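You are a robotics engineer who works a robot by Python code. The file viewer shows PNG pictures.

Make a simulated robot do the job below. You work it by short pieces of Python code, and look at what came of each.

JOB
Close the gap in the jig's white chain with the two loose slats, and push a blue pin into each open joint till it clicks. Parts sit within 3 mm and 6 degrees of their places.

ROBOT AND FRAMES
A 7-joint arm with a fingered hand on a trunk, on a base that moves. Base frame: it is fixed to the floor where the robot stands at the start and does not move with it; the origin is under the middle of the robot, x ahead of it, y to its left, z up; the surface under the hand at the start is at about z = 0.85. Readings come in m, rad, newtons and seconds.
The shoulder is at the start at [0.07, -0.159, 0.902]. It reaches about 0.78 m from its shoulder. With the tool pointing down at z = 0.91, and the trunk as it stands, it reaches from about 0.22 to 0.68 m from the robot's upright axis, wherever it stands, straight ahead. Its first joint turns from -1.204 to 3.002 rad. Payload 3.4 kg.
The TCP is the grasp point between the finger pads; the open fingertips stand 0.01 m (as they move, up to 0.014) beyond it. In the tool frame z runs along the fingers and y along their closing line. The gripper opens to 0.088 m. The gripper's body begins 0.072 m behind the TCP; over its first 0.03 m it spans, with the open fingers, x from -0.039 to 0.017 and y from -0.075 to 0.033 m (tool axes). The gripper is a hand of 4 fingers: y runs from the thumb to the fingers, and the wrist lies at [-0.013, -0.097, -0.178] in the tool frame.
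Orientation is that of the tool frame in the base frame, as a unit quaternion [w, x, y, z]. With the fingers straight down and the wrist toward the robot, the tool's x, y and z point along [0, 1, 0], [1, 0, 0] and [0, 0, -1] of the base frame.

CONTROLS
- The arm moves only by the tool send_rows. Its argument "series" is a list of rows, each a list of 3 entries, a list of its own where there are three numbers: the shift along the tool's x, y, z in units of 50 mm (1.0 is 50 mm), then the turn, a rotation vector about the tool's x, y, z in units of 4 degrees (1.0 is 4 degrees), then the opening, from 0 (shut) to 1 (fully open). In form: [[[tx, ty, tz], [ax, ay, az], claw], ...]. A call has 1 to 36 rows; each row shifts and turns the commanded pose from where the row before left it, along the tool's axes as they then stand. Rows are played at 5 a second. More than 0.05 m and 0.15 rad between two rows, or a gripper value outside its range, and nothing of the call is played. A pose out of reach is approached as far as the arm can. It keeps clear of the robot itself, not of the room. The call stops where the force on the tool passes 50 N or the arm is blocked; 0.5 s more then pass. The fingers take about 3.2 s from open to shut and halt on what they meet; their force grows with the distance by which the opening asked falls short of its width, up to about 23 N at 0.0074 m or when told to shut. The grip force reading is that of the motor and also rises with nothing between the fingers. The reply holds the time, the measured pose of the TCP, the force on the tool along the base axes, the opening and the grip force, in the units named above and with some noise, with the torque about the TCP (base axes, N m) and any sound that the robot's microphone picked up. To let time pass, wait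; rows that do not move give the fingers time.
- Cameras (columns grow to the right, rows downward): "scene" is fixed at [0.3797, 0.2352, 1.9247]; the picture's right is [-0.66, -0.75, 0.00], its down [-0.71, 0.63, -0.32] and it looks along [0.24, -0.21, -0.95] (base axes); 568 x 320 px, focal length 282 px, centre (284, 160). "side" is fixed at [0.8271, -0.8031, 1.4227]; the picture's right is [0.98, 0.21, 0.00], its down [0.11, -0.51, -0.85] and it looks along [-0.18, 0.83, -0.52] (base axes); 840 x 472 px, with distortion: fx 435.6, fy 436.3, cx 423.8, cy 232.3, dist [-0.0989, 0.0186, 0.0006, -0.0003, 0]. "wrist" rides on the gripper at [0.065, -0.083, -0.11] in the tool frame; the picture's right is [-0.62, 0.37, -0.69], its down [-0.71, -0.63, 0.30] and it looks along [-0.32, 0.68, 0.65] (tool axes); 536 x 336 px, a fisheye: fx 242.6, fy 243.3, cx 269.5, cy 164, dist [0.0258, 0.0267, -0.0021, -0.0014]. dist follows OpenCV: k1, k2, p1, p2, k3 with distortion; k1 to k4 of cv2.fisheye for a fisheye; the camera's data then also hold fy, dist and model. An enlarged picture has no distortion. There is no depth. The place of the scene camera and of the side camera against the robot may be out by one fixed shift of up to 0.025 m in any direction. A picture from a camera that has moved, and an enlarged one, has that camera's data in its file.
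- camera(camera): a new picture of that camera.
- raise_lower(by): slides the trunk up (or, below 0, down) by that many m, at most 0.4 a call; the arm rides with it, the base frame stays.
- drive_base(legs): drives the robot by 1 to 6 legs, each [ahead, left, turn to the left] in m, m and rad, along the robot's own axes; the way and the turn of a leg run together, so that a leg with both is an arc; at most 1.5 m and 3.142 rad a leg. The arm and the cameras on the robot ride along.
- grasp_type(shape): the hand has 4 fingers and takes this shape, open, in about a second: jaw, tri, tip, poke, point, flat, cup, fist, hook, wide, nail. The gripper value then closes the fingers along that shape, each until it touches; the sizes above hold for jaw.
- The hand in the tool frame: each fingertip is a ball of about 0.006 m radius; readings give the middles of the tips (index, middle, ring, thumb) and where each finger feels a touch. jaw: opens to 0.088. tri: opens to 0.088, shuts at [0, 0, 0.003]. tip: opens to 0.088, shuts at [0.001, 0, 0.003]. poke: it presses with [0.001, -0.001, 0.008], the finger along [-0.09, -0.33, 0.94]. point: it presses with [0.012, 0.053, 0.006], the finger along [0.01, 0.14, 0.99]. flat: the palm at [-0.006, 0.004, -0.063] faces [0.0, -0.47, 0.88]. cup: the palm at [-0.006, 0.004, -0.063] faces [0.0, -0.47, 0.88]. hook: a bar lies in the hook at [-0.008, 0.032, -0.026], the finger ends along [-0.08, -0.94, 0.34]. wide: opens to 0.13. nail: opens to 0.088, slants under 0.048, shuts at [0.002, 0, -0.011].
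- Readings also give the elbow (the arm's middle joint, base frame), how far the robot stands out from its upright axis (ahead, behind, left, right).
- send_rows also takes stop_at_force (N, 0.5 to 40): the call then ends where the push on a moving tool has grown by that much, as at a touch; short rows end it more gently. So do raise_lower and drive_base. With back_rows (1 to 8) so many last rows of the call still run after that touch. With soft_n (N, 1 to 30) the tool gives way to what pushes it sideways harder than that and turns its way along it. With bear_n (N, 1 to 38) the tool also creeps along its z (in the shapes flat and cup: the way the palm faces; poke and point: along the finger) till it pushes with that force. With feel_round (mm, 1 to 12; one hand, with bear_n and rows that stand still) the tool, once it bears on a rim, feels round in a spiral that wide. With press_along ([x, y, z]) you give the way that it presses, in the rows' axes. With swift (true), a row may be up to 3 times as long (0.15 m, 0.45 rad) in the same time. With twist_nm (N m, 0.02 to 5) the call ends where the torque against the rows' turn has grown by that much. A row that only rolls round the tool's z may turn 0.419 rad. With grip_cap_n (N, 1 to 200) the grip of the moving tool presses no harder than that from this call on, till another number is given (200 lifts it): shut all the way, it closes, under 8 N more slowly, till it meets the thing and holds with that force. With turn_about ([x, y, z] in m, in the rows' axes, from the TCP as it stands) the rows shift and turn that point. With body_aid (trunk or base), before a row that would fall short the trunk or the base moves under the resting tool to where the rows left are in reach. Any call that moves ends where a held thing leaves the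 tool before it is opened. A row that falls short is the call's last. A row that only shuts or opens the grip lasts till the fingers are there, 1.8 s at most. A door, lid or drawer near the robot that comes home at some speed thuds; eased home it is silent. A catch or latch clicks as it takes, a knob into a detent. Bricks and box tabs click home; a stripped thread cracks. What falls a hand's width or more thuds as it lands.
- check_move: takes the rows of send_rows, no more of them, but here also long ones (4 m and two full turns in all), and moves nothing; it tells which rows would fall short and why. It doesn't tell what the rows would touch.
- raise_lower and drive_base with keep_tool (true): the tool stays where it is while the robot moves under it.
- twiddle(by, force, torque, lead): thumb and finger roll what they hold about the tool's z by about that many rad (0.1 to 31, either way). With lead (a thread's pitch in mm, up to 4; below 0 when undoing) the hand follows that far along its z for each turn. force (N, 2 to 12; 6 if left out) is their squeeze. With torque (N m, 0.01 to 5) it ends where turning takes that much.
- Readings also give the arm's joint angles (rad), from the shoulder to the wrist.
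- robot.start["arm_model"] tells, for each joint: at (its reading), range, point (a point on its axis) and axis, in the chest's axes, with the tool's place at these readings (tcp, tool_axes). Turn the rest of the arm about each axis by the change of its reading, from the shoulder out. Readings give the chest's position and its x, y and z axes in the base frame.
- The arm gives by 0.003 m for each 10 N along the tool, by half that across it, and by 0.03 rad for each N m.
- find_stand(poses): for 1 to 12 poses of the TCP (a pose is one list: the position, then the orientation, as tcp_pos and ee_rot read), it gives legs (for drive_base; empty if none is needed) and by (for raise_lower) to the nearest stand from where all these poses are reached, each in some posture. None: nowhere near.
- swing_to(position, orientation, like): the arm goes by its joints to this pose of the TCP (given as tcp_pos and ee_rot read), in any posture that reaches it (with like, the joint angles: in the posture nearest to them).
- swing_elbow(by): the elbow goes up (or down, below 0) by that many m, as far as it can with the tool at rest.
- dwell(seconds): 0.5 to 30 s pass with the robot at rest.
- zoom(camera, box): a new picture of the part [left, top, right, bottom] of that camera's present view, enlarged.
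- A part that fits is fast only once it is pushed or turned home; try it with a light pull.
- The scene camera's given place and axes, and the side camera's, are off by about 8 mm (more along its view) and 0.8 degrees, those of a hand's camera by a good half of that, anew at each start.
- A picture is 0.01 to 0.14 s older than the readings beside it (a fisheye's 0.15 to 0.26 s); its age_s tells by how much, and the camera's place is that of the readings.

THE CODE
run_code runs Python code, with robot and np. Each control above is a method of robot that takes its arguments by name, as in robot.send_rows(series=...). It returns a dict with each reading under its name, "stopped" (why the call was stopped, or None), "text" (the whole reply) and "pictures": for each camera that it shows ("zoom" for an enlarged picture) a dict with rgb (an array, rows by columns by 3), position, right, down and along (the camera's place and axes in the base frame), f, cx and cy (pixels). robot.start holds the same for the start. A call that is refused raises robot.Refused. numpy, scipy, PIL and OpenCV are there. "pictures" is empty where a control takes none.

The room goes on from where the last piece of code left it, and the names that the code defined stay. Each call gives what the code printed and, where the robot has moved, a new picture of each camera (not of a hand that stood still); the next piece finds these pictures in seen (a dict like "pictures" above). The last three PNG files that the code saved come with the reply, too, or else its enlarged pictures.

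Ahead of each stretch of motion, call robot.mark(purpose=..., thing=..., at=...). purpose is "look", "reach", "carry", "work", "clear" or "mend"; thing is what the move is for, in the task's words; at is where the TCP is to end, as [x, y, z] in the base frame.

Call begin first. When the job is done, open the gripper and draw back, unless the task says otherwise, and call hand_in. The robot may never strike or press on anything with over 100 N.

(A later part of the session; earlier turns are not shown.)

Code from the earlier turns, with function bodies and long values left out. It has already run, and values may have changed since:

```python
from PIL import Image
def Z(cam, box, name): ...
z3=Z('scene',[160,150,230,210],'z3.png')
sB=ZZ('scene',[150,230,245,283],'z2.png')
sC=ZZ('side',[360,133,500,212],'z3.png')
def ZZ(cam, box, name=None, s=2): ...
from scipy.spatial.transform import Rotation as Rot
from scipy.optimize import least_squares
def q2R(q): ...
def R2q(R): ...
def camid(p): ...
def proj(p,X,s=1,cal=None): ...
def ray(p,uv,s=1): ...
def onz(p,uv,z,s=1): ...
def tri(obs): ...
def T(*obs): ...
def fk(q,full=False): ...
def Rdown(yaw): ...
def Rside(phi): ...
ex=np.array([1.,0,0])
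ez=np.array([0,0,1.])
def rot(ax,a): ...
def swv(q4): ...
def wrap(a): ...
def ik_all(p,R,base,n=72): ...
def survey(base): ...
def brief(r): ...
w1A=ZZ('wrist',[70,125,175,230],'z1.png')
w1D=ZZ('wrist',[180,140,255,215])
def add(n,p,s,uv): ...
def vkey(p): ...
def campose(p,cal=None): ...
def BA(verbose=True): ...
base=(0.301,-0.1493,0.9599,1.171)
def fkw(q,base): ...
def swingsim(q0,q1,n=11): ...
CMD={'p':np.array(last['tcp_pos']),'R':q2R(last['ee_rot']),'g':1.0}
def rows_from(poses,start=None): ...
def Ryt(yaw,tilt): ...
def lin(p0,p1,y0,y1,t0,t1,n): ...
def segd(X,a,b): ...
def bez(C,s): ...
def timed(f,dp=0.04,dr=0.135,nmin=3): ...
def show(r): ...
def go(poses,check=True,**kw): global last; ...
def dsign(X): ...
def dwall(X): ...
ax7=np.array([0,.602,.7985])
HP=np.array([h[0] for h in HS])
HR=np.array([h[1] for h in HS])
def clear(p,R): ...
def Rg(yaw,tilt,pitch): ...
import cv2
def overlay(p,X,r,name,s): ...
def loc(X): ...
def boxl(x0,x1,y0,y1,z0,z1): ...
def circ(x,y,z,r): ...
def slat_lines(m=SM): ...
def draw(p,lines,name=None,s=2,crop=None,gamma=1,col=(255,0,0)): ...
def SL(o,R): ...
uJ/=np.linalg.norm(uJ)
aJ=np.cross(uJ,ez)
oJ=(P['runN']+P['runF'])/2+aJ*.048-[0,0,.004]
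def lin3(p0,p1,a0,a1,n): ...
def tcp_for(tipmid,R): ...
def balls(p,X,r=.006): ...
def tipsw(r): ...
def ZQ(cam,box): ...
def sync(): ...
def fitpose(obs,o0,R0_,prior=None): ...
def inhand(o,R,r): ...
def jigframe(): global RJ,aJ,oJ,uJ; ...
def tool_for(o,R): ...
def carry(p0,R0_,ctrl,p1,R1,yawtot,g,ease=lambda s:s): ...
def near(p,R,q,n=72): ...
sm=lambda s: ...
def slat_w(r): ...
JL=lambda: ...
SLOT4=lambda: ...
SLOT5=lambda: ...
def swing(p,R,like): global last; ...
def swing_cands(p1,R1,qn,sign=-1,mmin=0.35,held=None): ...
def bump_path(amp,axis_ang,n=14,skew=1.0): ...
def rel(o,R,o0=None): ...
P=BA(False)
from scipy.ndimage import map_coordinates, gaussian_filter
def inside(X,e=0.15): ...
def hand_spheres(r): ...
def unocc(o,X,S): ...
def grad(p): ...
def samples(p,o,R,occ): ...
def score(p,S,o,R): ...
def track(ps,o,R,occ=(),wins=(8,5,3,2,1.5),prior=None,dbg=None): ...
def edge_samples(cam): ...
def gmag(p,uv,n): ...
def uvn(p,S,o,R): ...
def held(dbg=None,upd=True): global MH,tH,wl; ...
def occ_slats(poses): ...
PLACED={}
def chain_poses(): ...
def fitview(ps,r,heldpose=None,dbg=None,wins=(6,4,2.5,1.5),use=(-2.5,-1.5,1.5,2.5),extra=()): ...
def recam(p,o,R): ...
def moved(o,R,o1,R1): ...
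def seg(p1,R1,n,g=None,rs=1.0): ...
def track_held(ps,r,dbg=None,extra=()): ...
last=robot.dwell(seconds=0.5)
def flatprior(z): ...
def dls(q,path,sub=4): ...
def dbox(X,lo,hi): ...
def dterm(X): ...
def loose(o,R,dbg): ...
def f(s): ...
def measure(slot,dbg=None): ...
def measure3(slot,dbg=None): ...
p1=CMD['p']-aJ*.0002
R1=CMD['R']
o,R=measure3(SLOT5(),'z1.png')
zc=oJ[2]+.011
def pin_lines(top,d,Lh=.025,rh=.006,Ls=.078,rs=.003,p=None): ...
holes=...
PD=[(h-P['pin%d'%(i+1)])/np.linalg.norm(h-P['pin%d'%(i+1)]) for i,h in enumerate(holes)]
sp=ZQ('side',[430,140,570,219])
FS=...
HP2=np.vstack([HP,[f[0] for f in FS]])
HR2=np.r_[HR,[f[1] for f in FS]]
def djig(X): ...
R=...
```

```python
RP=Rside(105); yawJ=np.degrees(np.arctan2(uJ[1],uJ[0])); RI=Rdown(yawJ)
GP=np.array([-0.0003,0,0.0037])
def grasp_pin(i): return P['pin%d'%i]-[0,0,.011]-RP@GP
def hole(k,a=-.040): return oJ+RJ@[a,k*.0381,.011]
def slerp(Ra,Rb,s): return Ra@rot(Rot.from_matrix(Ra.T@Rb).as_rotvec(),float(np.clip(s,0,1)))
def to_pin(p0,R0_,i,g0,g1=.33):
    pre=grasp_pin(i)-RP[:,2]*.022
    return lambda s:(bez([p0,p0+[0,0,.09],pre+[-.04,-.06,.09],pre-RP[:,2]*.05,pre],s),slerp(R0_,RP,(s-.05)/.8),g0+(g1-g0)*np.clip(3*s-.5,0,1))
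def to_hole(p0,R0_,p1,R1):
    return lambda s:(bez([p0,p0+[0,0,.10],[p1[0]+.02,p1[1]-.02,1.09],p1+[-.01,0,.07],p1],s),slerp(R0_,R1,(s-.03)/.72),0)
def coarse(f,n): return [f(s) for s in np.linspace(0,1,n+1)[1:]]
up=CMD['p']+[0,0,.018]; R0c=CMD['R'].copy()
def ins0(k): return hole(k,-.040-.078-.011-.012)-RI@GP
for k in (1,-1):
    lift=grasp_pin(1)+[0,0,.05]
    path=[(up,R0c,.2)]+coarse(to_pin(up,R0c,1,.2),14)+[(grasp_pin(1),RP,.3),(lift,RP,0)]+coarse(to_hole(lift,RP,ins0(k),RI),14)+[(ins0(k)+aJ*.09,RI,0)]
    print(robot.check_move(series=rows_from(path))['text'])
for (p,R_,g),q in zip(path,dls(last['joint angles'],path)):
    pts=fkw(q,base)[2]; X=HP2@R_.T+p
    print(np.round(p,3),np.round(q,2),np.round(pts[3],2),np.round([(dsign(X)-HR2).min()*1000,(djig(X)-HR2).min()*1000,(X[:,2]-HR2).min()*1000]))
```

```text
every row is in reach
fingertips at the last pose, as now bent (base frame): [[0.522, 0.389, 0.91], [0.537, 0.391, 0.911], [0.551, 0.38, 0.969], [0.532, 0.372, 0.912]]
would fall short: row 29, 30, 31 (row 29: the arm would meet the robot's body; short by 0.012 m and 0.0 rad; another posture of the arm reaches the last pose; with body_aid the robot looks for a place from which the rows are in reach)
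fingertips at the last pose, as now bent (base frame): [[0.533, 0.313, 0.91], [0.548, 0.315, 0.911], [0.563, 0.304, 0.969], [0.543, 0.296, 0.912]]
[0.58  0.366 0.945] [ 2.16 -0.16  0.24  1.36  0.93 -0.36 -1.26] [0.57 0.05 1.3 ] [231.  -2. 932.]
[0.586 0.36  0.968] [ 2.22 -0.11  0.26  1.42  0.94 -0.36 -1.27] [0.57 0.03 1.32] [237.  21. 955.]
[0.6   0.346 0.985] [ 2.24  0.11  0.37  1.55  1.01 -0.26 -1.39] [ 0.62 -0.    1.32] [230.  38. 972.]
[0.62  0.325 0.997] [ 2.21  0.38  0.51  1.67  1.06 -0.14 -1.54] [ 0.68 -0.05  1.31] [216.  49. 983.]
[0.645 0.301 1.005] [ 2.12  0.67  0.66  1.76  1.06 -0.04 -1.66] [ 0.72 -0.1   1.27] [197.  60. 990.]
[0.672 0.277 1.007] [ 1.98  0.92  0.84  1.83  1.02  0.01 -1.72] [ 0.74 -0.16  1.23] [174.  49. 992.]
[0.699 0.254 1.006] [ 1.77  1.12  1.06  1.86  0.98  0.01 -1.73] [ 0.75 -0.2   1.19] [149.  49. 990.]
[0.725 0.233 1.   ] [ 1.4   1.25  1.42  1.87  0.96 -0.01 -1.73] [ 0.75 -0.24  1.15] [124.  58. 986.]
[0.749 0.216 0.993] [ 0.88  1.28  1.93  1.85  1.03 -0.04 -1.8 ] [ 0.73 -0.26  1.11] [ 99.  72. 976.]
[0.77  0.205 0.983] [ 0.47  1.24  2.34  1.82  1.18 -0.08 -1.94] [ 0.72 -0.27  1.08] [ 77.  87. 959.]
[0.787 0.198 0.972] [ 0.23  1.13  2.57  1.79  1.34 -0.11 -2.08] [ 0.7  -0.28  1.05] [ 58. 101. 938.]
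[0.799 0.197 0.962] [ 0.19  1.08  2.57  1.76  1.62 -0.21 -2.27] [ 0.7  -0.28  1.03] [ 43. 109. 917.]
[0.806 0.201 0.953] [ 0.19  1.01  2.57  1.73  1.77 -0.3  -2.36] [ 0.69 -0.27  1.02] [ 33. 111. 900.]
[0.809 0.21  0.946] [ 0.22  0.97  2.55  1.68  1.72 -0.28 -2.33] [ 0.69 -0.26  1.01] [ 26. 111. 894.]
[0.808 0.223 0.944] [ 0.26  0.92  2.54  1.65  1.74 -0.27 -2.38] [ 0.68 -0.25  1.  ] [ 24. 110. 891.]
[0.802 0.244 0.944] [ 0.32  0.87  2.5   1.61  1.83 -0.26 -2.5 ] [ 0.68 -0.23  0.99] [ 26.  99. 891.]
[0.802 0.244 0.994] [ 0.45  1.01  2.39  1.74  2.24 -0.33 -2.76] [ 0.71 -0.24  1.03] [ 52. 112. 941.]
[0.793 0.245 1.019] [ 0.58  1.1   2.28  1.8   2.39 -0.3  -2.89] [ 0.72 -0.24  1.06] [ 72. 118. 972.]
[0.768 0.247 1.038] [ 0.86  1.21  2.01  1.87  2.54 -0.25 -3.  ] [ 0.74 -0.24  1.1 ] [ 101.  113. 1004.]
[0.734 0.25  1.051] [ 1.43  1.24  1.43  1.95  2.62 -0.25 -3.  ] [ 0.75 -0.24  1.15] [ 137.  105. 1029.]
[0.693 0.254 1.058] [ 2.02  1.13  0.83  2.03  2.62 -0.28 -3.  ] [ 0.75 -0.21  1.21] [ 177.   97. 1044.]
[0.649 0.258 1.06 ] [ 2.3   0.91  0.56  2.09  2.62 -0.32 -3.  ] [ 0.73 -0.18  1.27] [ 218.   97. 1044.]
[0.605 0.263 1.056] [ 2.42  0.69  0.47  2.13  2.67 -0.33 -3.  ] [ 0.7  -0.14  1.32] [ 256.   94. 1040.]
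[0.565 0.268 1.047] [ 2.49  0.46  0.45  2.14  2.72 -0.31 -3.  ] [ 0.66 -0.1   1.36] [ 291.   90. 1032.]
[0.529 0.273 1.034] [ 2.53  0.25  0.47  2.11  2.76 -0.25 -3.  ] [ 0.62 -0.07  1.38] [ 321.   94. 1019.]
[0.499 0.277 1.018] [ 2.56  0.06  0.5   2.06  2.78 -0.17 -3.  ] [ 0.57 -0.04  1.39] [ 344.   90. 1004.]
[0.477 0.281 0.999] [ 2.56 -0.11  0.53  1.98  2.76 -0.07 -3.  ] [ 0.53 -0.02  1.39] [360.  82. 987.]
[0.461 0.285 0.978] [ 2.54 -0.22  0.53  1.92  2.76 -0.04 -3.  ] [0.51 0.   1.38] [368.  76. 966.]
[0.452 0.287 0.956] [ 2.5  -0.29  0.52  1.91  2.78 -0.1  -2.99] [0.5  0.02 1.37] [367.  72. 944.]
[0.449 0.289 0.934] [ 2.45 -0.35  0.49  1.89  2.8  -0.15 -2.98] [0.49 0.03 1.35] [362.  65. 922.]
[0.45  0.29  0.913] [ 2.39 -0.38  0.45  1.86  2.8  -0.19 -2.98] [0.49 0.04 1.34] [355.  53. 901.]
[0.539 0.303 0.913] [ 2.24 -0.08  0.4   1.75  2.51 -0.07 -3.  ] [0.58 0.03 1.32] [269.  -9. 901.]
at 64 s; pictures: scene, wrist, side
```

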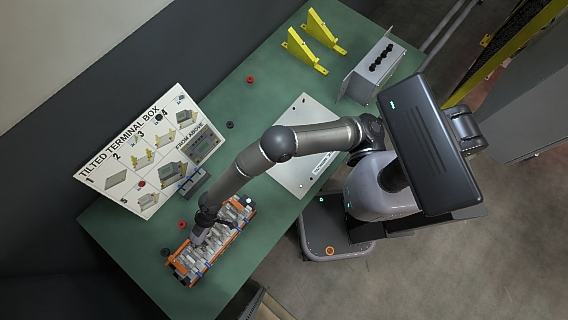

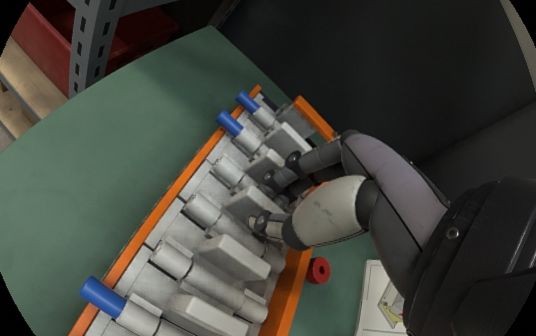

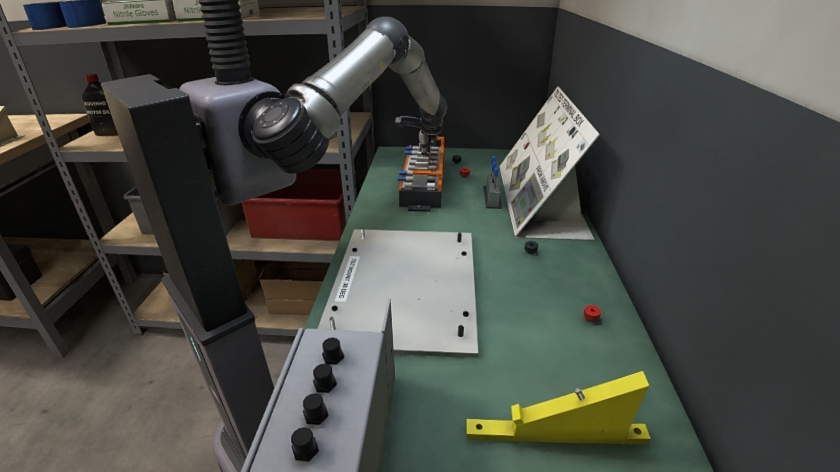

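```python
p0=CMD['p'].copy()
robot.mark(purpose='clear',thing='second slat in the jig',at=up.tolist())
r=go([(p0,R0c,.18),(p0+[0,0,.006],R0c,.18),(up,R0c,.18)])
robot.mark(purpose='reach',thing='first blue pin',at=grasp_pin(1).tolist())
sync(); path=timed(to_pin(CMD['p'].copy(),R0c,1,.18),dp=.03,dr=.12); print(len(path))
r=go(path+[path[-1]])
def PL(top,d,p): return pin_lines(top,d,Lh=.022,rh=.0059,p=p)
w9=ZQ('wrist',[170,110,330,270]); draw(w9,sum([PL(P['pin%d'%(i+1)],PD[i],w9) for i in range(3)],[])+balls(w9,tipsw(last)),'z1.png',2,gamma=.8)
sc9=ZQ('scene',[160,145,255,198]); draw(sc9,PL(P['pin1'],PD[0],sc9)+balls(sc9,tipsw(last)),'z2.png',2,gamma=.8)
sc=ZQ('scene',[165,205,260,258]); _=draw(sc,[],'z3.png',3,(200,50,1400,960))
```

```text
t 66.1 stopped: None tcp [0.5844, 0.3679, 0.9468] cmd [0.5804 0.3659 0.945 ] rot err deg [-0.02 -0.13 -0.19]
  F [0.6, 0.0, 1.0] T [0.0, 0.02, 0.01] w 0.0145 gf 0.1 q [2.166, -0.166, 0.229, 1.358, 0.916, -0.363, -1.246] elbow [0.5666, 0.0459, 1.3004]
   fingertips: [[0.0063, 0.0145, 0.0039], [-0.0085, 0.0124, 0.0037], [-0.0212, -0.0065, -0.0464], [-0.0005, -0.0152, 0.0035]]
   joints allow a turn about the tool's z of: [0.175, -1.047]
20
t 70.7 stopped: None tcp [0.8057, 0.2213, 0.9445] cmd [0.8078 0.2228 0.9439] rot err deg [ 0.18 -0.03 -0.34]
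  F [0.0, 0.4, -0.1] T [0.02, 0.01, 0.0] w 0.0273 gf 0.0 q [0.401, 1.026, 2.299, 1.667, 1.824, -0.403, -2.339] elbow [0.7031, -0.2467, 1.0292]
   fingertips: [[0.0068, 0.0205, 0.0047], [-0.0072, 0.0197, 0.0031], [-0.0212, -0.0065, -0.0464], [-0.0002, -0.0207, 0.0027]]
   joints allow a turn about the tool's z of: [0.524, -1.745]
at 71 s; pictures: scene, wrist, side, z1.png, z2.png, z3.png
```

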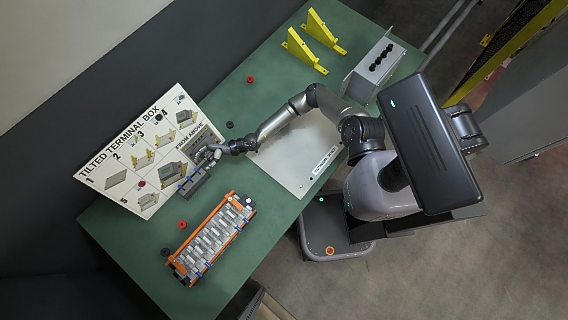

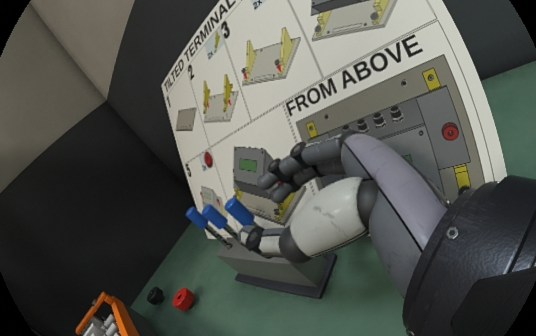

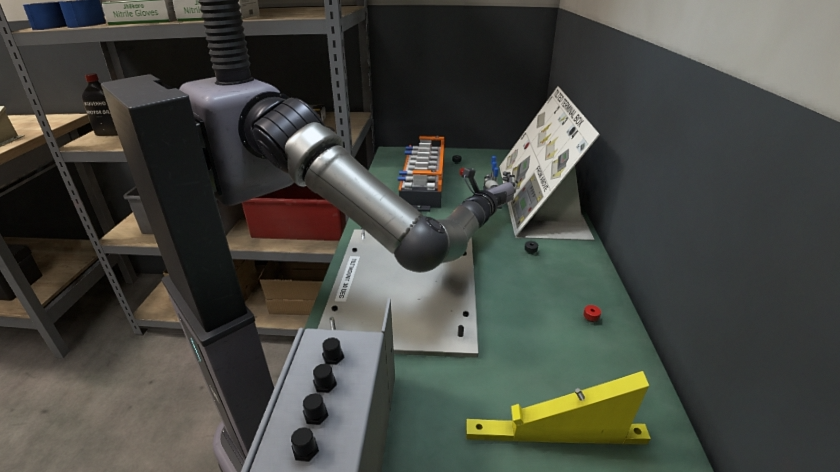

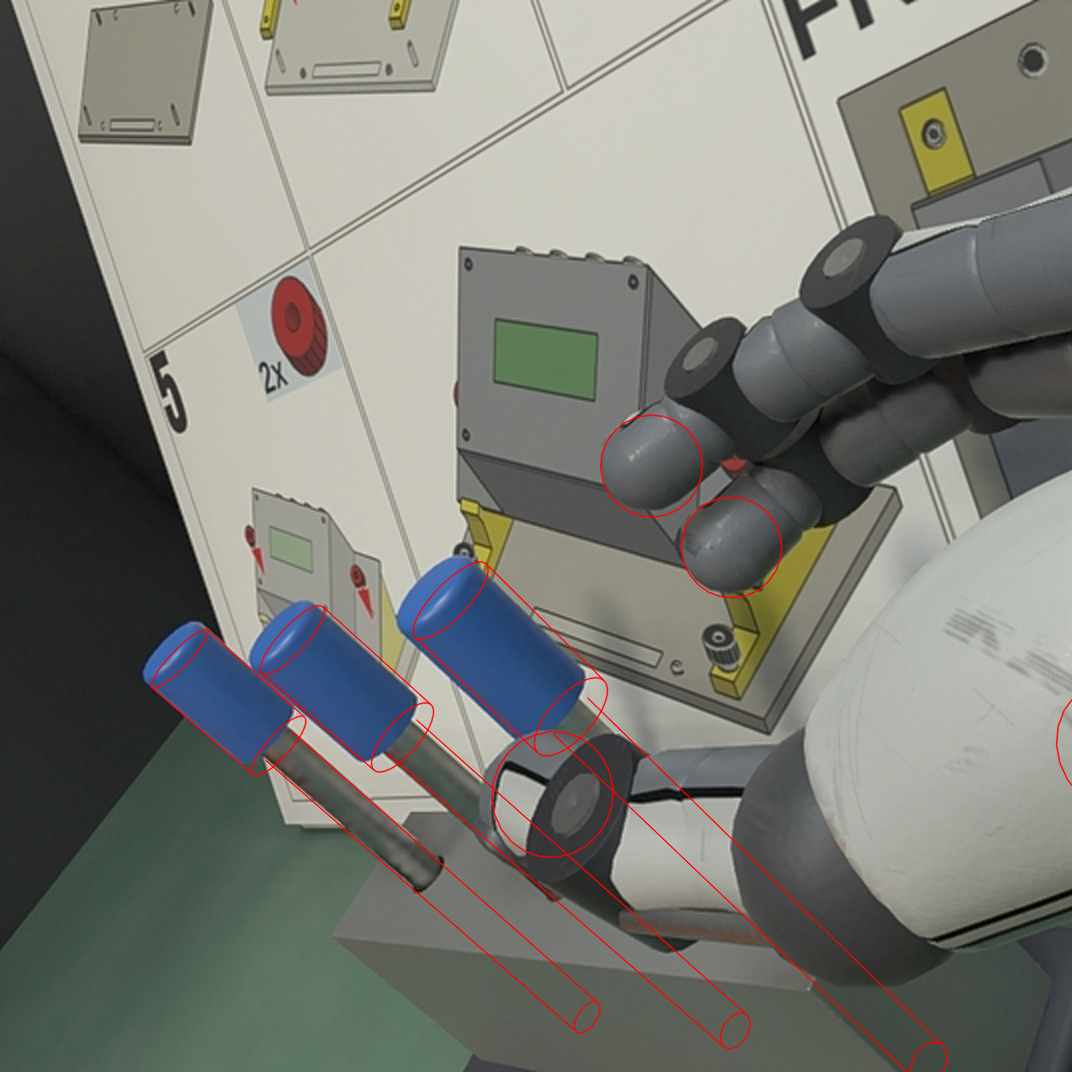

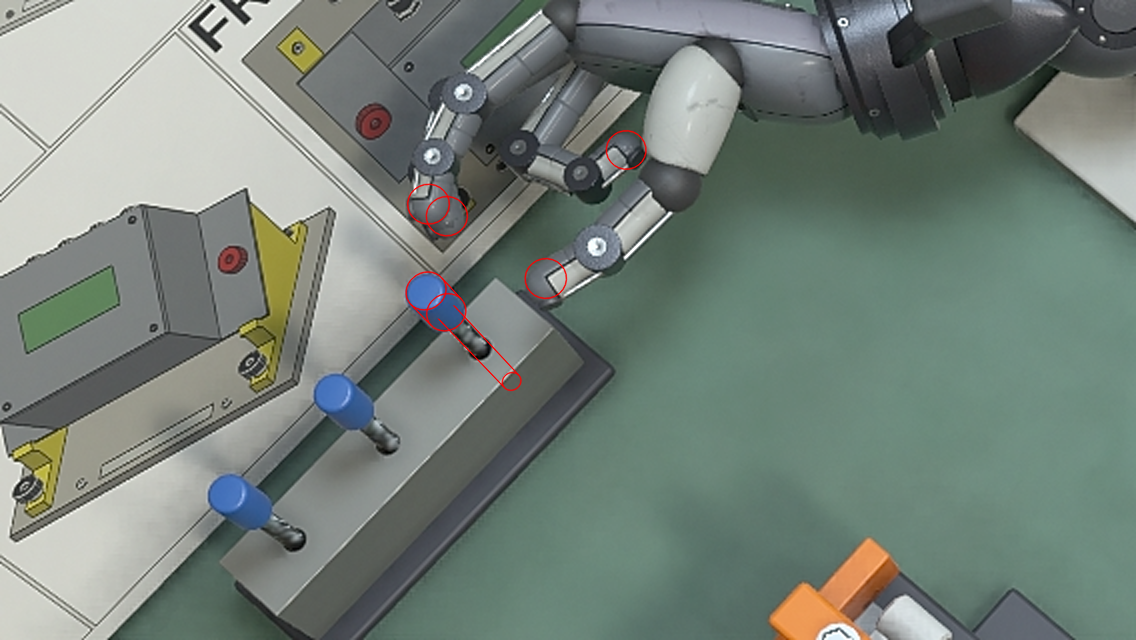

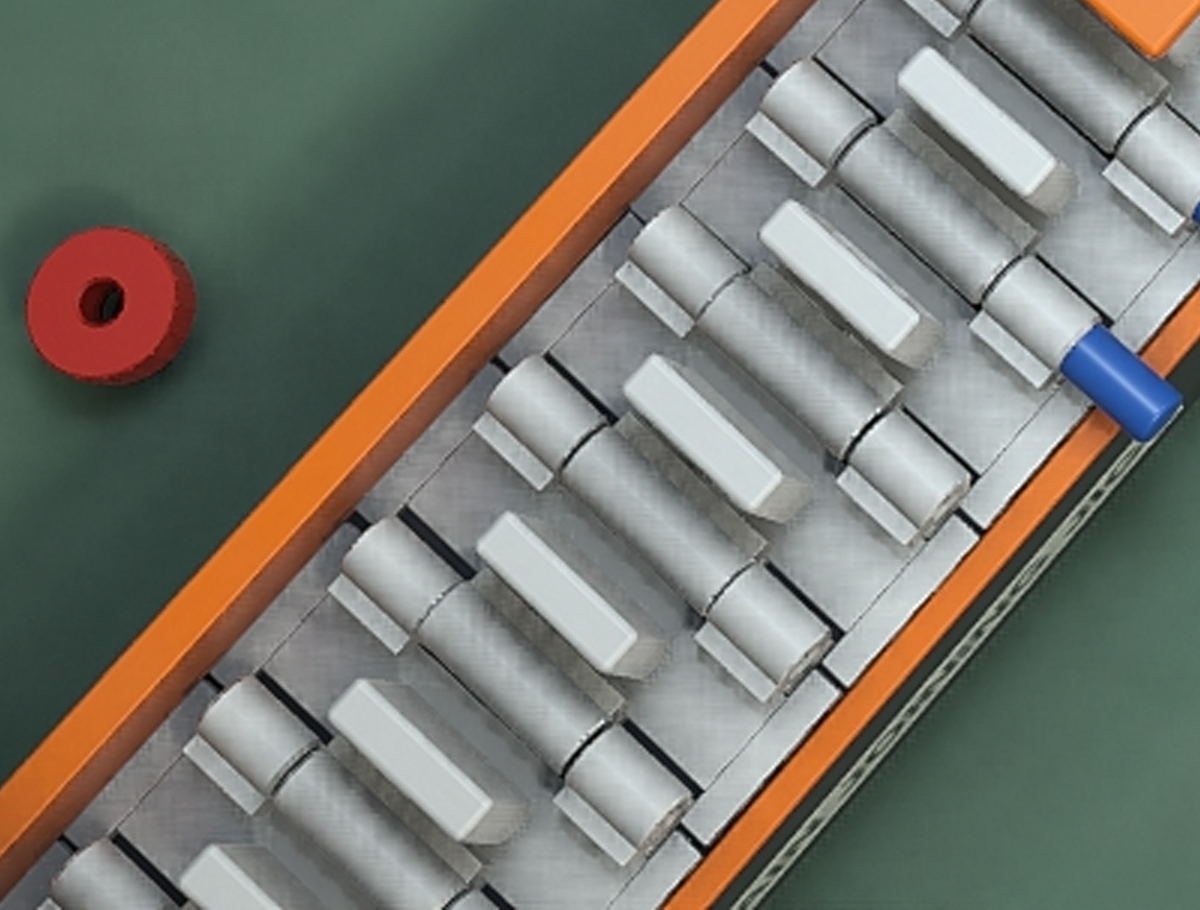

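```python
PIN=dict(Lh=.022,rh=.006,Ls=.078,rs=.003,Lc=.004)
def gblue(p,uv,n):
    if '_b' not in p:
        im=p['rgb'].astype(float); b=(im[...,2]-im[...,0])/(im.sum(2)+30); b=np.clip(b,0,.25); p['_b']=(gaussian_filter(b,.9,order=(0,1)),gaussian_filter(b,.9,order=(1,0)))
    gx,gy=p['_b']; co=[uv[...,1]-.5,uv[...,0]-.5]
    return map_coordinates(gx,co,order=1)*n[...,0]+map_coordinates(gy,co,order=1)*n[...,1]
def gany(p,uv,n):
    co=[uv[...,1]-.5,uv[...,0]-.5]
    return np.sqrt(sum((map_coordinates(gx,co,order=1)*n[...,0]+map_coordinates(gy,co,order=1)*n[...,1])**2 for gx,gy in grad(p)))
def pin_pts(p,top,d,shaft):
    c=campose(p)[0]; v=c-top; v-=d*(v@d); D=np.linalg.norm(v); e2=v/D; e1=np.cross(d,e2); X=[];T=[];I=[];K=[]
    Lh,rh,rs=PIN['Lh'],PIN['rh'],PIN['rs']
    for s in(1,-1):
        for t in np.arange(.002,Lh-.001,.001): X.append(top+d*t+s*e1*rh);T.append(d);I.append(-s*e1);K.append(0)
        for t in np.arange(Lh+shaft[0],Lh+shaft[1],.0012): X.append(top+d*t+s*e1*rs);T.append(d);I.append(-s*e1);K.append(1)
    for t,sg in((0,-1),(Lh,1)):
        ray_=(top+d*t-c); ray_/=np.linalg.norm(ray_); m=sg*d-ray_*(ray_@d*sg); m/=np.linalg.norm(m); fr=.0012 if sg<0 else .001
        for a in np.linspace(-1.2,1.2,15):
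            if sg>0 and abs(a)<.35: continue
            n3=np.cos(a)*m+np.sin(a)*.5*e1; n3/=np.linalg.norm(n3); rad=n3-d*(n3@d); rad/=np.linalg.norm(rad)+1e-9
            X.append(top+d*(t-sg*fr)+rad*(rh-fr)+n3*fr);T.append(np.cross(n3,ray_));I.append(-n3);K.append(0)
    return np.array(X),np.array(T),np.array(I),np.array(K)
def track_pin(ps,top,d,shaft=(.003,.035),occ=(),wins=(10,6,3,2),sig=(.01,.1),dbg=None):
    top0,d0=top.copy(),d.copy()
    for w in wins:
        M=[]
        for p in ps:
            X,T,I,K=pin_pts(p,top,d,shaft); c=campose(p)[0]; uv=proj(p,X); t=proj(p,X+T*1e-4)-uv; t/=np.linalg.norm(t,axis=1)[:,None]; n=t[:,::-1]*[1,-1]; n*=np.sign(((proj(p,X+I*1e-4)-uv)*n).sum(1))[:,None]
            h_,w_=p['rgb'].shape[:2]; k=(uv[:,0]>4)&(uv[:,0]<w_-4)&(uv[:,1]>4)&(uv[:,1]<h_-4)
            for f in occ: k&=f(c,X)
            ww=w if camid(p)=='wrist' else max(w*.45,1.5); ts=np.linspace(-ww,ww,41); U=uv[:,None]+n[:,None]*ts[None,:,None]; N=np.repeat(n[:,None],41,1)
            g=np.where(K[:,None]==0,gblue(p,U,N),gany(p,U,N)); i=(g*np.exp(-.15*(ts/ww)**2)).argmax(1); gm=g[np.arange(len(i)),i]; k&=(gm>.02)&(i>0)&(i<40)
            if k.sum()>1: M.append((p,X[k]-top,(uv+n*ts[i][:,None])[k],n[k],np.minimum(gm[k]/.05,1)))
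        def res(x):
            Rr=rot(x[3:],1); return np.concatenate([((proj(p,X@Rr.T+top+x[:3])-m)*n).sum(1)*wt for p,X,m,n,wt in M]+[(top+x[:3]-top0)/sig[0]*.3,(Rr@d-d0)/sig[1]*.3]*8+[[x[3:]@d*100]])
        s=least_squares(res,np.zeros(6),x_scale=.01,loss='cauchy',f_scale=max(w/4,.5)); top=top+s.x[:3]; d=rot(s.x[3:],1)@d
    if dbg:
        for (p,X,m,n,wt),(nm,sc_,crop) in zip(M,dbg):
            im=draw(p,pin_lines(top,d,PIN['Lh'],PIN['rh'],PIN['Ls'],PIN['rs'],p=p),None,sc_)
            for a in m*sc_: cv2.circle(im,(int(a[0]),int(a[1])),1,(0,255,0),-1)
            if crop: im=im[crop[1]:crop[3],crop[0]:crop[2]]
            Image.fromarray(im).save(nm)
    print('pin fit',[len(m[1]) for m in M],np.median(abs(s.fun)).round(2))
    return top,d
def Hocc():
    H=hand_spheres(last); return [lambda c,X:unocc(c,X,H)]
tp,dd=track_pin([w9],P['pin1']+[0,0,.002],PD[0],occ=Hocc(),sig=(.0007,.005),dbg=[('z1.png',2,(300,400,800,900))]); print((tp-P['pin1'])*1000,dd)
OFFP=tp-P['pin1']
sync(); g=tp+dd*.011-RP@GP; Rm=RP@q2R(last['ee_rot']).T@CMD['R']
assert np.linalg.norm(OFFP)<.004
r=go(seg(g,Rm,3)+[(g,Rm,CMD['g'])],stop_at_force=4); CMD['R']=RP
def in_tool(top,d): Rt=q2R(last['ee_rot']); return Rt.T@(top+d*.011-last['tcp_pos'])*1000,Rt.T@d
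w10=ZQ('wrist',[200,140,330,270]); tp2,dd2=track_pin([w10],tp,dd,occ=Hocc(),sig=(.0007,.005),dbg=[('z2.png',2,None)]); print(in_tool(tp2,dd2))
sc9=ZQ('scene',[160,145,255,198]); _=draw(sc9,balls(sc9,tipsw(last)),'z3.png',4,(600,250,1400,850),gamma=.8)
```

```text
pin fit [66] 0.14
[0.2534 3.1693 1.7183] [ 0.0055  0.0045 -1.    ]
t 72.5 stopped: None tcp [0.8045, 0.2473, 0.9459] cmd [0.8024 0.2472 0.9456] rot err deg [ 0.36 -0.07 -0.23]
  F [-1.2, -0.5, 0.1] T [0.0, -0.02, 0.0] w 0.0273 gf 0.1 q [0.525, 0.976, 2.192, 1.607, 1.876, -0.407, -2.375] elbow [0.7074, -0.2237, 1.023]
   fingertips: [[0.0068, 0.0205, 0.0047], [-0.0072, 0.0197, 0.0031], [-0.0212, -0.0065, -0.0464], [-0.0002, -0.0207, 0.0027]]
   joints allow a turn about the tool's z of: [0.524, -1.571]
pin fit [54] 0.11
(array([-0.4694, -0.0339,  3.9632]), array([-1.    ,  0.0057, -0.0001]))
at 72 s; pictures: scene, wrist, side, z1.png, z2.png, z3.png
```

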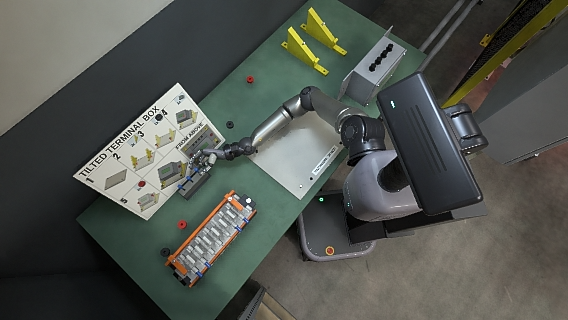

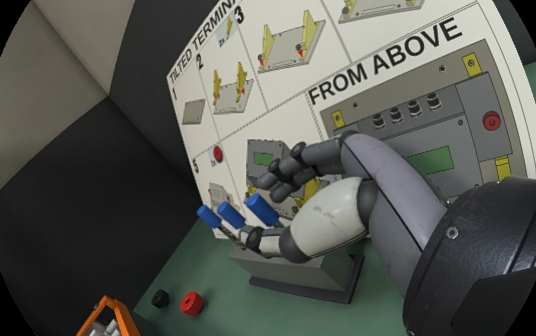

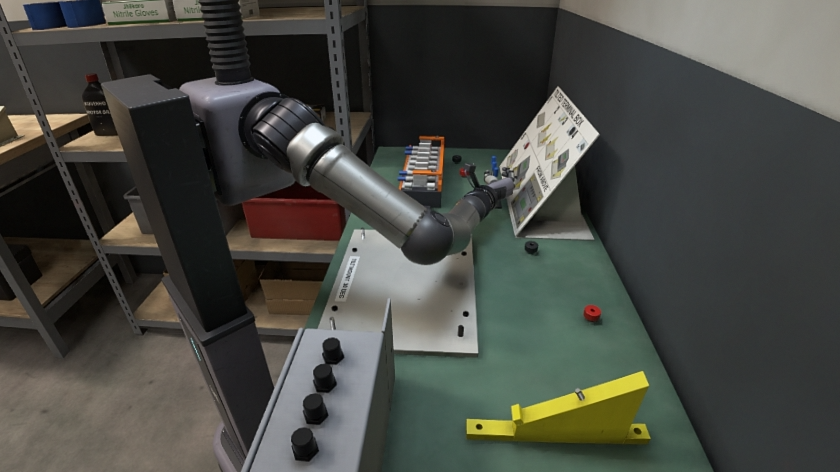

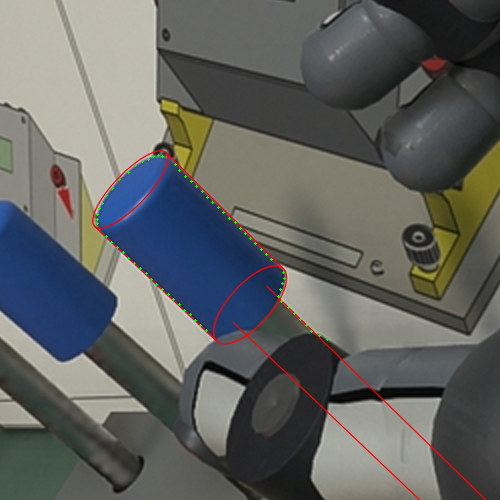

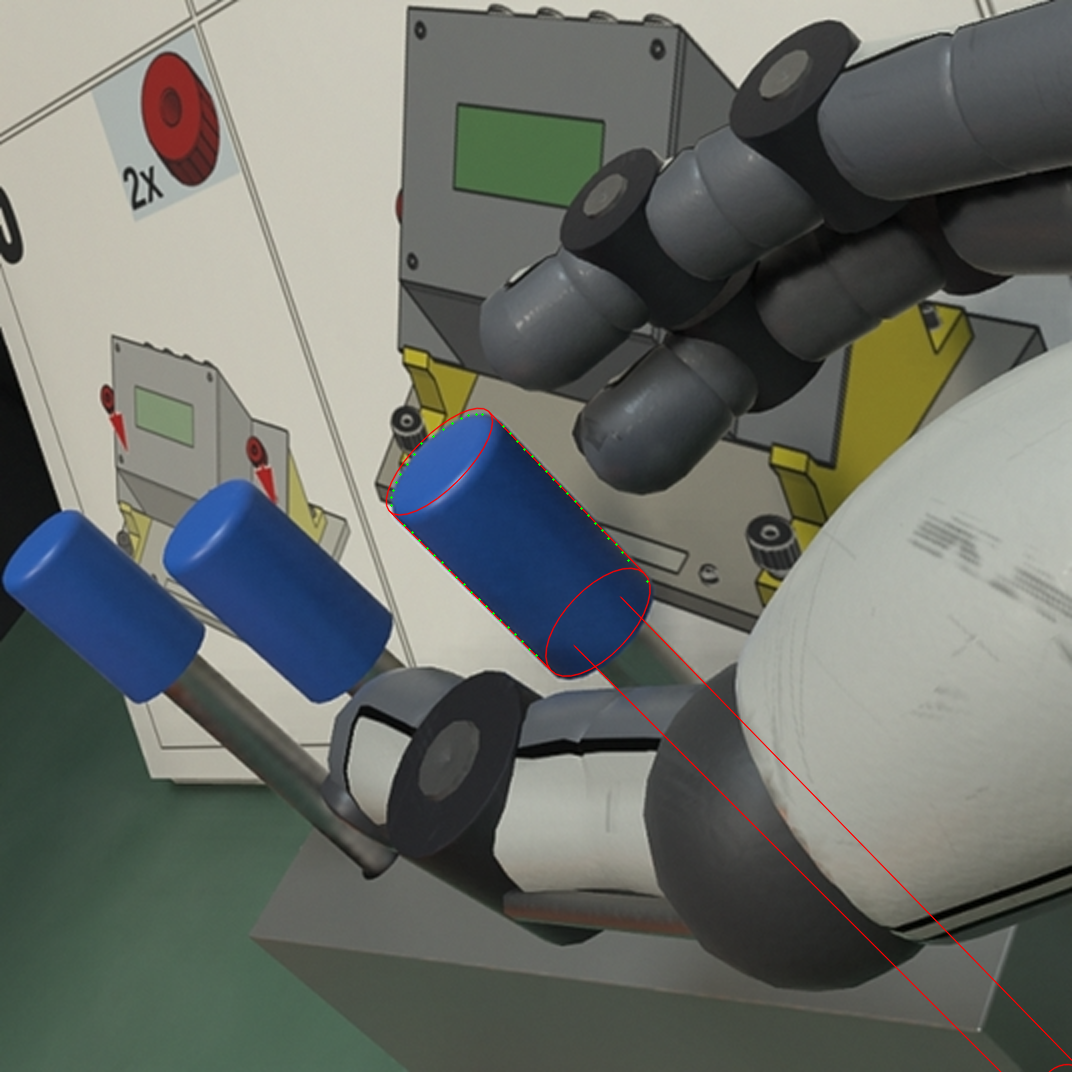

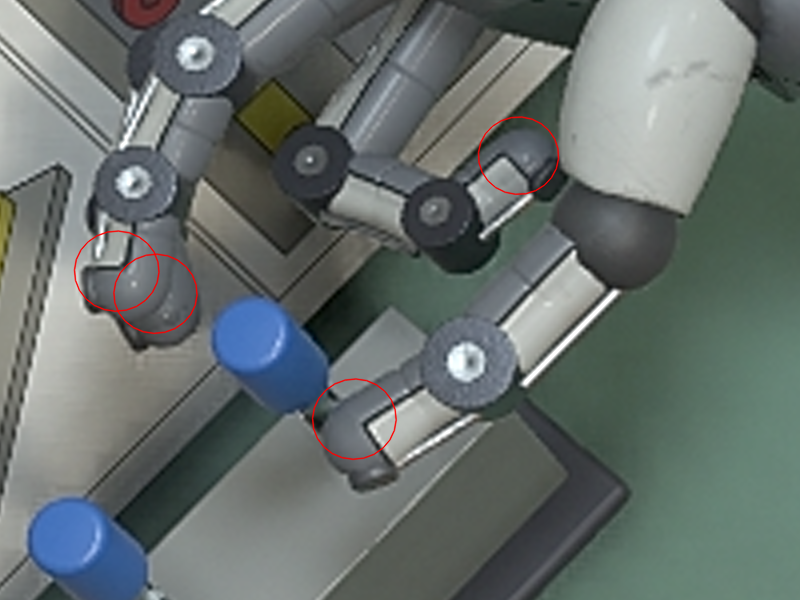

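```python
c=campose(w10)[0]; rayd=(tp2+dd2*.011-c); rayd/=np.linalg.norm(rayd); tp3=tp2-rayd*.0035; print(in_tool(tp3,dd2),(tp3-P['pin1'])*1000); OFFP=tp3-P['pin1']
PIN.update(rh=.00585,Lh=.0215)
g=CMD['p']+(tp3+dd2*.011-RP@GP-last['tcp_pos']); print((g-CMD['p'])*1000)
r=go([(g,RP,.26),(g,RP,.2),(g,RP,0),(g,RP,0)],grip_cap_n=10)
w10=ZQ('wrist',[200,140,330,270]); _=draw(w10,[],'z1.png',1.5)
sc9=ZQ('scene',[160,145,255,198]); _=draw(sc9,[],'z2.png',4,(600,250,1400,850),gamma=.8)
```

```text
(array([ 1.0565, -1.9188,  1.4396]), array([-1.    ,  0.0057, -0.0001])) [1.0718 0.5441 3.3729]
[-1.2707 -2.6876  1.3579]
t 75.9 stopped: None tcp [0.8022, 0.2452, 0.9467] cmd [0.8011 0.2446 0.947 ] rot err deg [ 0.18 -0.03  0.11]
  F [-0.1, -0.1, -0.4] T [-0.04, 0.02, -0.02] w 0.0065 gf 9.5 q [0.562, 1.0, 2.136, 1.623, 1.901, -0.435, -2.37] elbow [0.7114, -0.2258, 1.0335]
   mean force: [-0.06, -0.1, 0.13]
   fingertips: [[0.0084, 0.0088, 0.003], [-0.0069, 0.0097, 0.0032], [-0.0208, -0.0043, -0.0547], [-0.0004, -0.0095, 0.0037]]
   touch: [[0.0085, 0.0051, 0.0047], [-0.0068, 0.0063, 0.0032], -, [0.0001, -0.0056, 0.0039]]
   joints allow a turn about the tool's z of: [0.524, -1.571]
at 76 s; pictures: scene, wrist, side, z1.png, z2.png
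```

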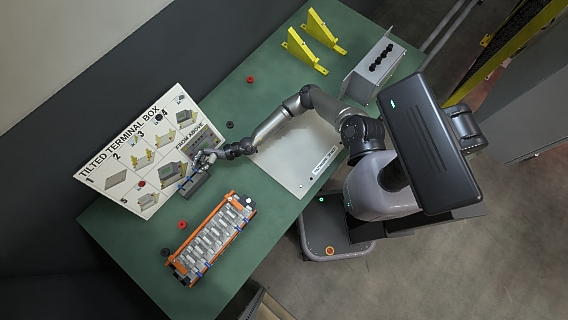

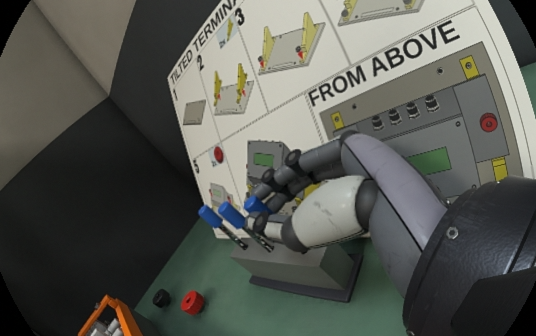

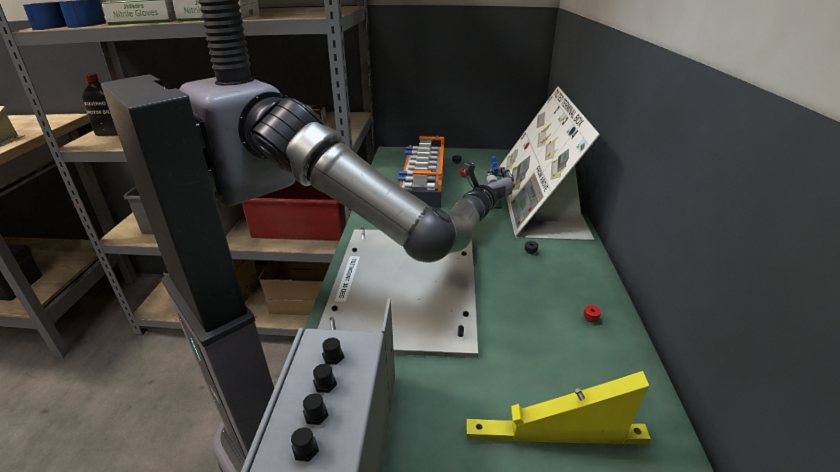

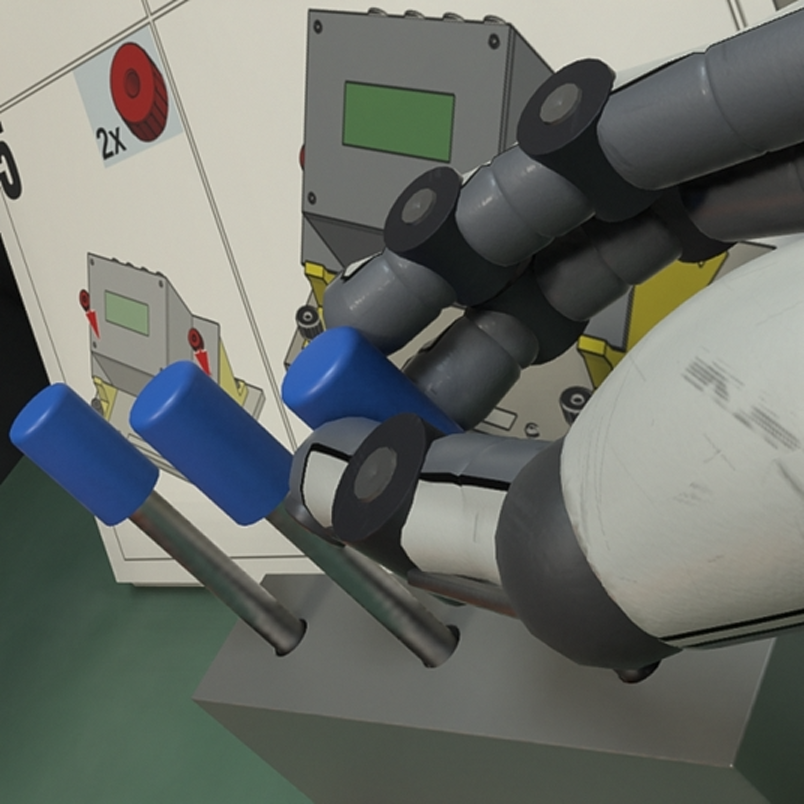

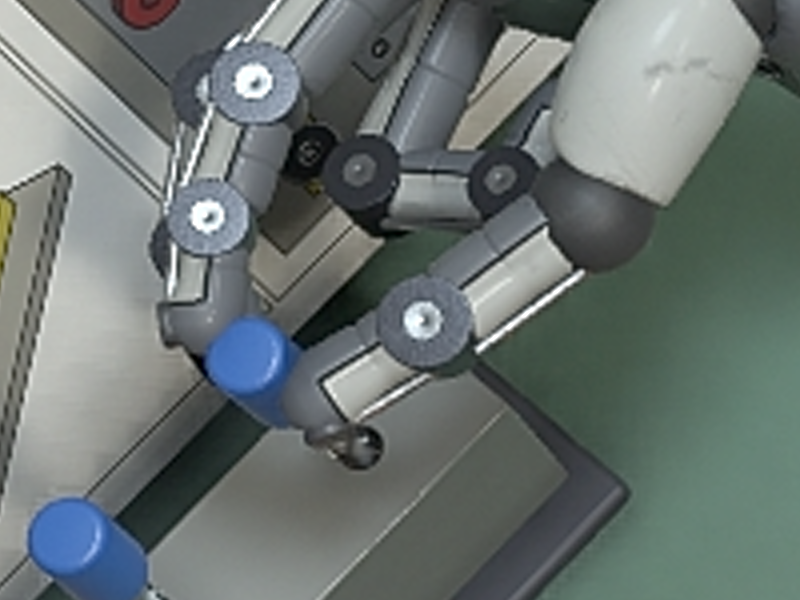

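```python
lift=CMD['p']+[0,0,.05]
def to_hole(p0,R0_,p1,R1,amp=0,ang=0,h=1.075,end=.75):
    ax=np.cos(np.radians(ang))*ex+np.sin(np.radians(ang))*np.cross(ax7,ex)
    def f(s):
        u=np.clip((s-.02)/(end-.02),0,1)
        return bez([p0,p0+[0,0,.07],[p1[0]+.03,p1[1]-.02,h],p1+[-.005,0,.06],p1],s),slerp(R0_,R1,u)@rot(ax,np.radians(amp)*np.sin(np.pi*u)),0
    return f
def short(t):
    t=t.split('\n')[0]; return 'OK' if 'every' in t else t[t.find('(')+1:][:40]
for amp,ang in ((0,0),(12,0),(-12,0),(12,90),(-12,90),(20,45),(20,135),(-20,45),(-20,135)):
    out=[]
    for k in(-1,):
        path=[(lift,RP,0)]+timed(to_hole(lift,RP,ins0(k),RI,amp,ang),dp=.035,dr=.125)+[(ins0(k)+aJ*.09,RI,0)]
        q=dls(last['joint angles'],path,2)[-2]
        print(amp,ang,len(path),short(robot.check_move(series=rows_from(path))['text']),np.round(q,2),np.round(fkw(q,base)[2][3],2))
```

```text
0 0 23 row 20: the arm would meet the robot's b [ 2.39 -0.38  0.45  1.86  2.79 -0.19 -2.97] [0.49 0.04 1.34]
12 0 23 OK [ 1.93  0.18  0.94  1.86  1.01  0.6  -1.82] [0.65 0.02 1.25]
-12 0 23 row 20: the arm would meet the robot's b [ 2.39 -0.38  0.45  1.86  2.79 -0.19 -2.97] [0.49 0.04 1.34]
12 90 23 OK [ 1.34  0.38  1.54  1.86  0.86  1.07 -2.27] [ 0.68 -0.01  1.11]
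-12 90 23 row 20: the arm would meet the robot's b [ 2.39 -0.39  0.45  1.86  2.78 -0.19 -2.95] [0.48 0.04 1.34]
20 45 24 OK [ 2.34 -0.29  0.51  1.86  0.11  0.18 -0.38] [0.51 0.04 1.34]
20 135 24 row 21: the arm would meet the robot's b [ 2.4  -0.39  0.45  1.86  2.76 -0.2  -2.93] [0.48 0.04 1.34]
-20 45 24 row 10: the arm would meet the robot's b [ 2.42 -0.4   0.42  1.86  2.6  -0.22 -2.73] [0.48 0.04 1.34]
-20 135 24 OK [ 2.39 -0.38  0.45  1.86  2.79 -0.19 -2.97] [0.49 0.04 1.34]
at 76 s; pictures: scene, wrist, side
```

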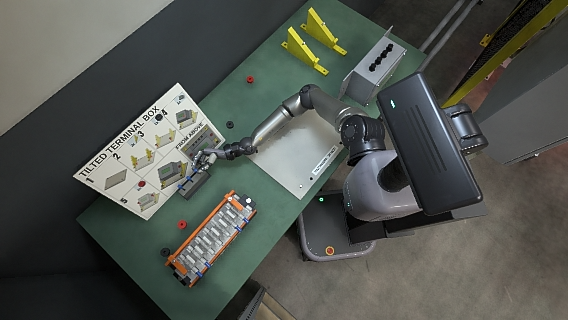

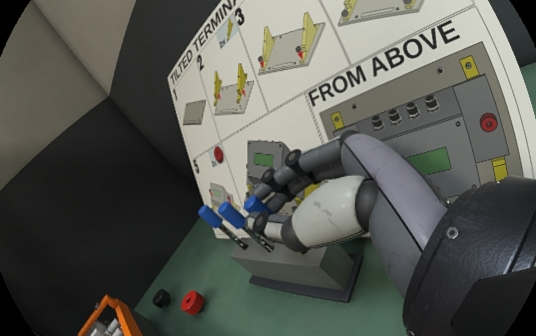

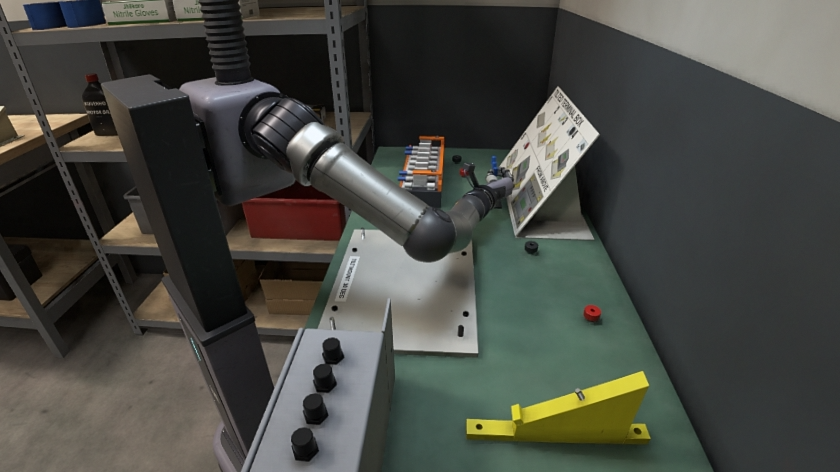

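```python
robot.mark(purpose='carry',thing='first blue pin',at=ins0(-1).tolist())
lift=CMD['p']+[0,0,.052]
r=go([(CMD['p']+[0,0,z],RP,0) for z in(.004,.012,.024,.038,.052)])
def pin_w(r,c=None,d=None):
    Rt=q2R(r['ee_rot']); c=PH[0] if c is None else c; d=PH[1] if d is None else d; return Rt@c+r['tcp_pos'],Rt@d
PH=[np.array([.011,0,.004]),np.array([-1.,0,0])]
w11=ZQ('wrist',[225,170,365,310]); _=draw(w11,pin_lines(*pin_w(last),.0215,.00585,p=w11),'z1.png',2)
sc9=ZQ('scene',[160,145,255,198]); _=draw(sc9,pin_lines(*pin_w(last),.0215,.00585,p=sc9),'z2.png',4,(450,250,1250,850),gamma=.8)
sp=ZQ('side',[430,130,570,209]); _=draw(sp,pin_lines(*pin_w(last),.0215,.00585,p=sp),'z3.png',2,(400,100,1100,900),gamma=.8)
```

```text
t 77.5 stopped: None tcp [0.8021, 0.2457, 0.9973] cmd [0.8011 0.2446 0.999 ] rot err deg [-0.05 -0.06  0.11]
  F [0.8, -0.2, 0.4] T [0.04, 0.01, -0.01] w 0.0071 gf 9.7 q [0.71, 1.108, 2.046, 1.756, 2.19, -0.447, -2.555] elbow [0.728, -0.2339, 1.0684]
   fingertips: [[0.0079, 0.009, 0.0037], [-0.0069, 0.0097, 0.0032], [-0.0208, -0.0043, -0.0547], [0.0007, -0.0106, 0.0017]]
   touch: [[0.0088, 0.0063, 0.0039], [-0.0066, 0.0059, 0.0038], -, [-0.0006, -0.0063, 0.003]]
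   joints allow a turn about the tool's z of: [0.349, -2.269]
at 77 s; pictures: scene, wrist, side, z1.png, z2.png, z3.png
```

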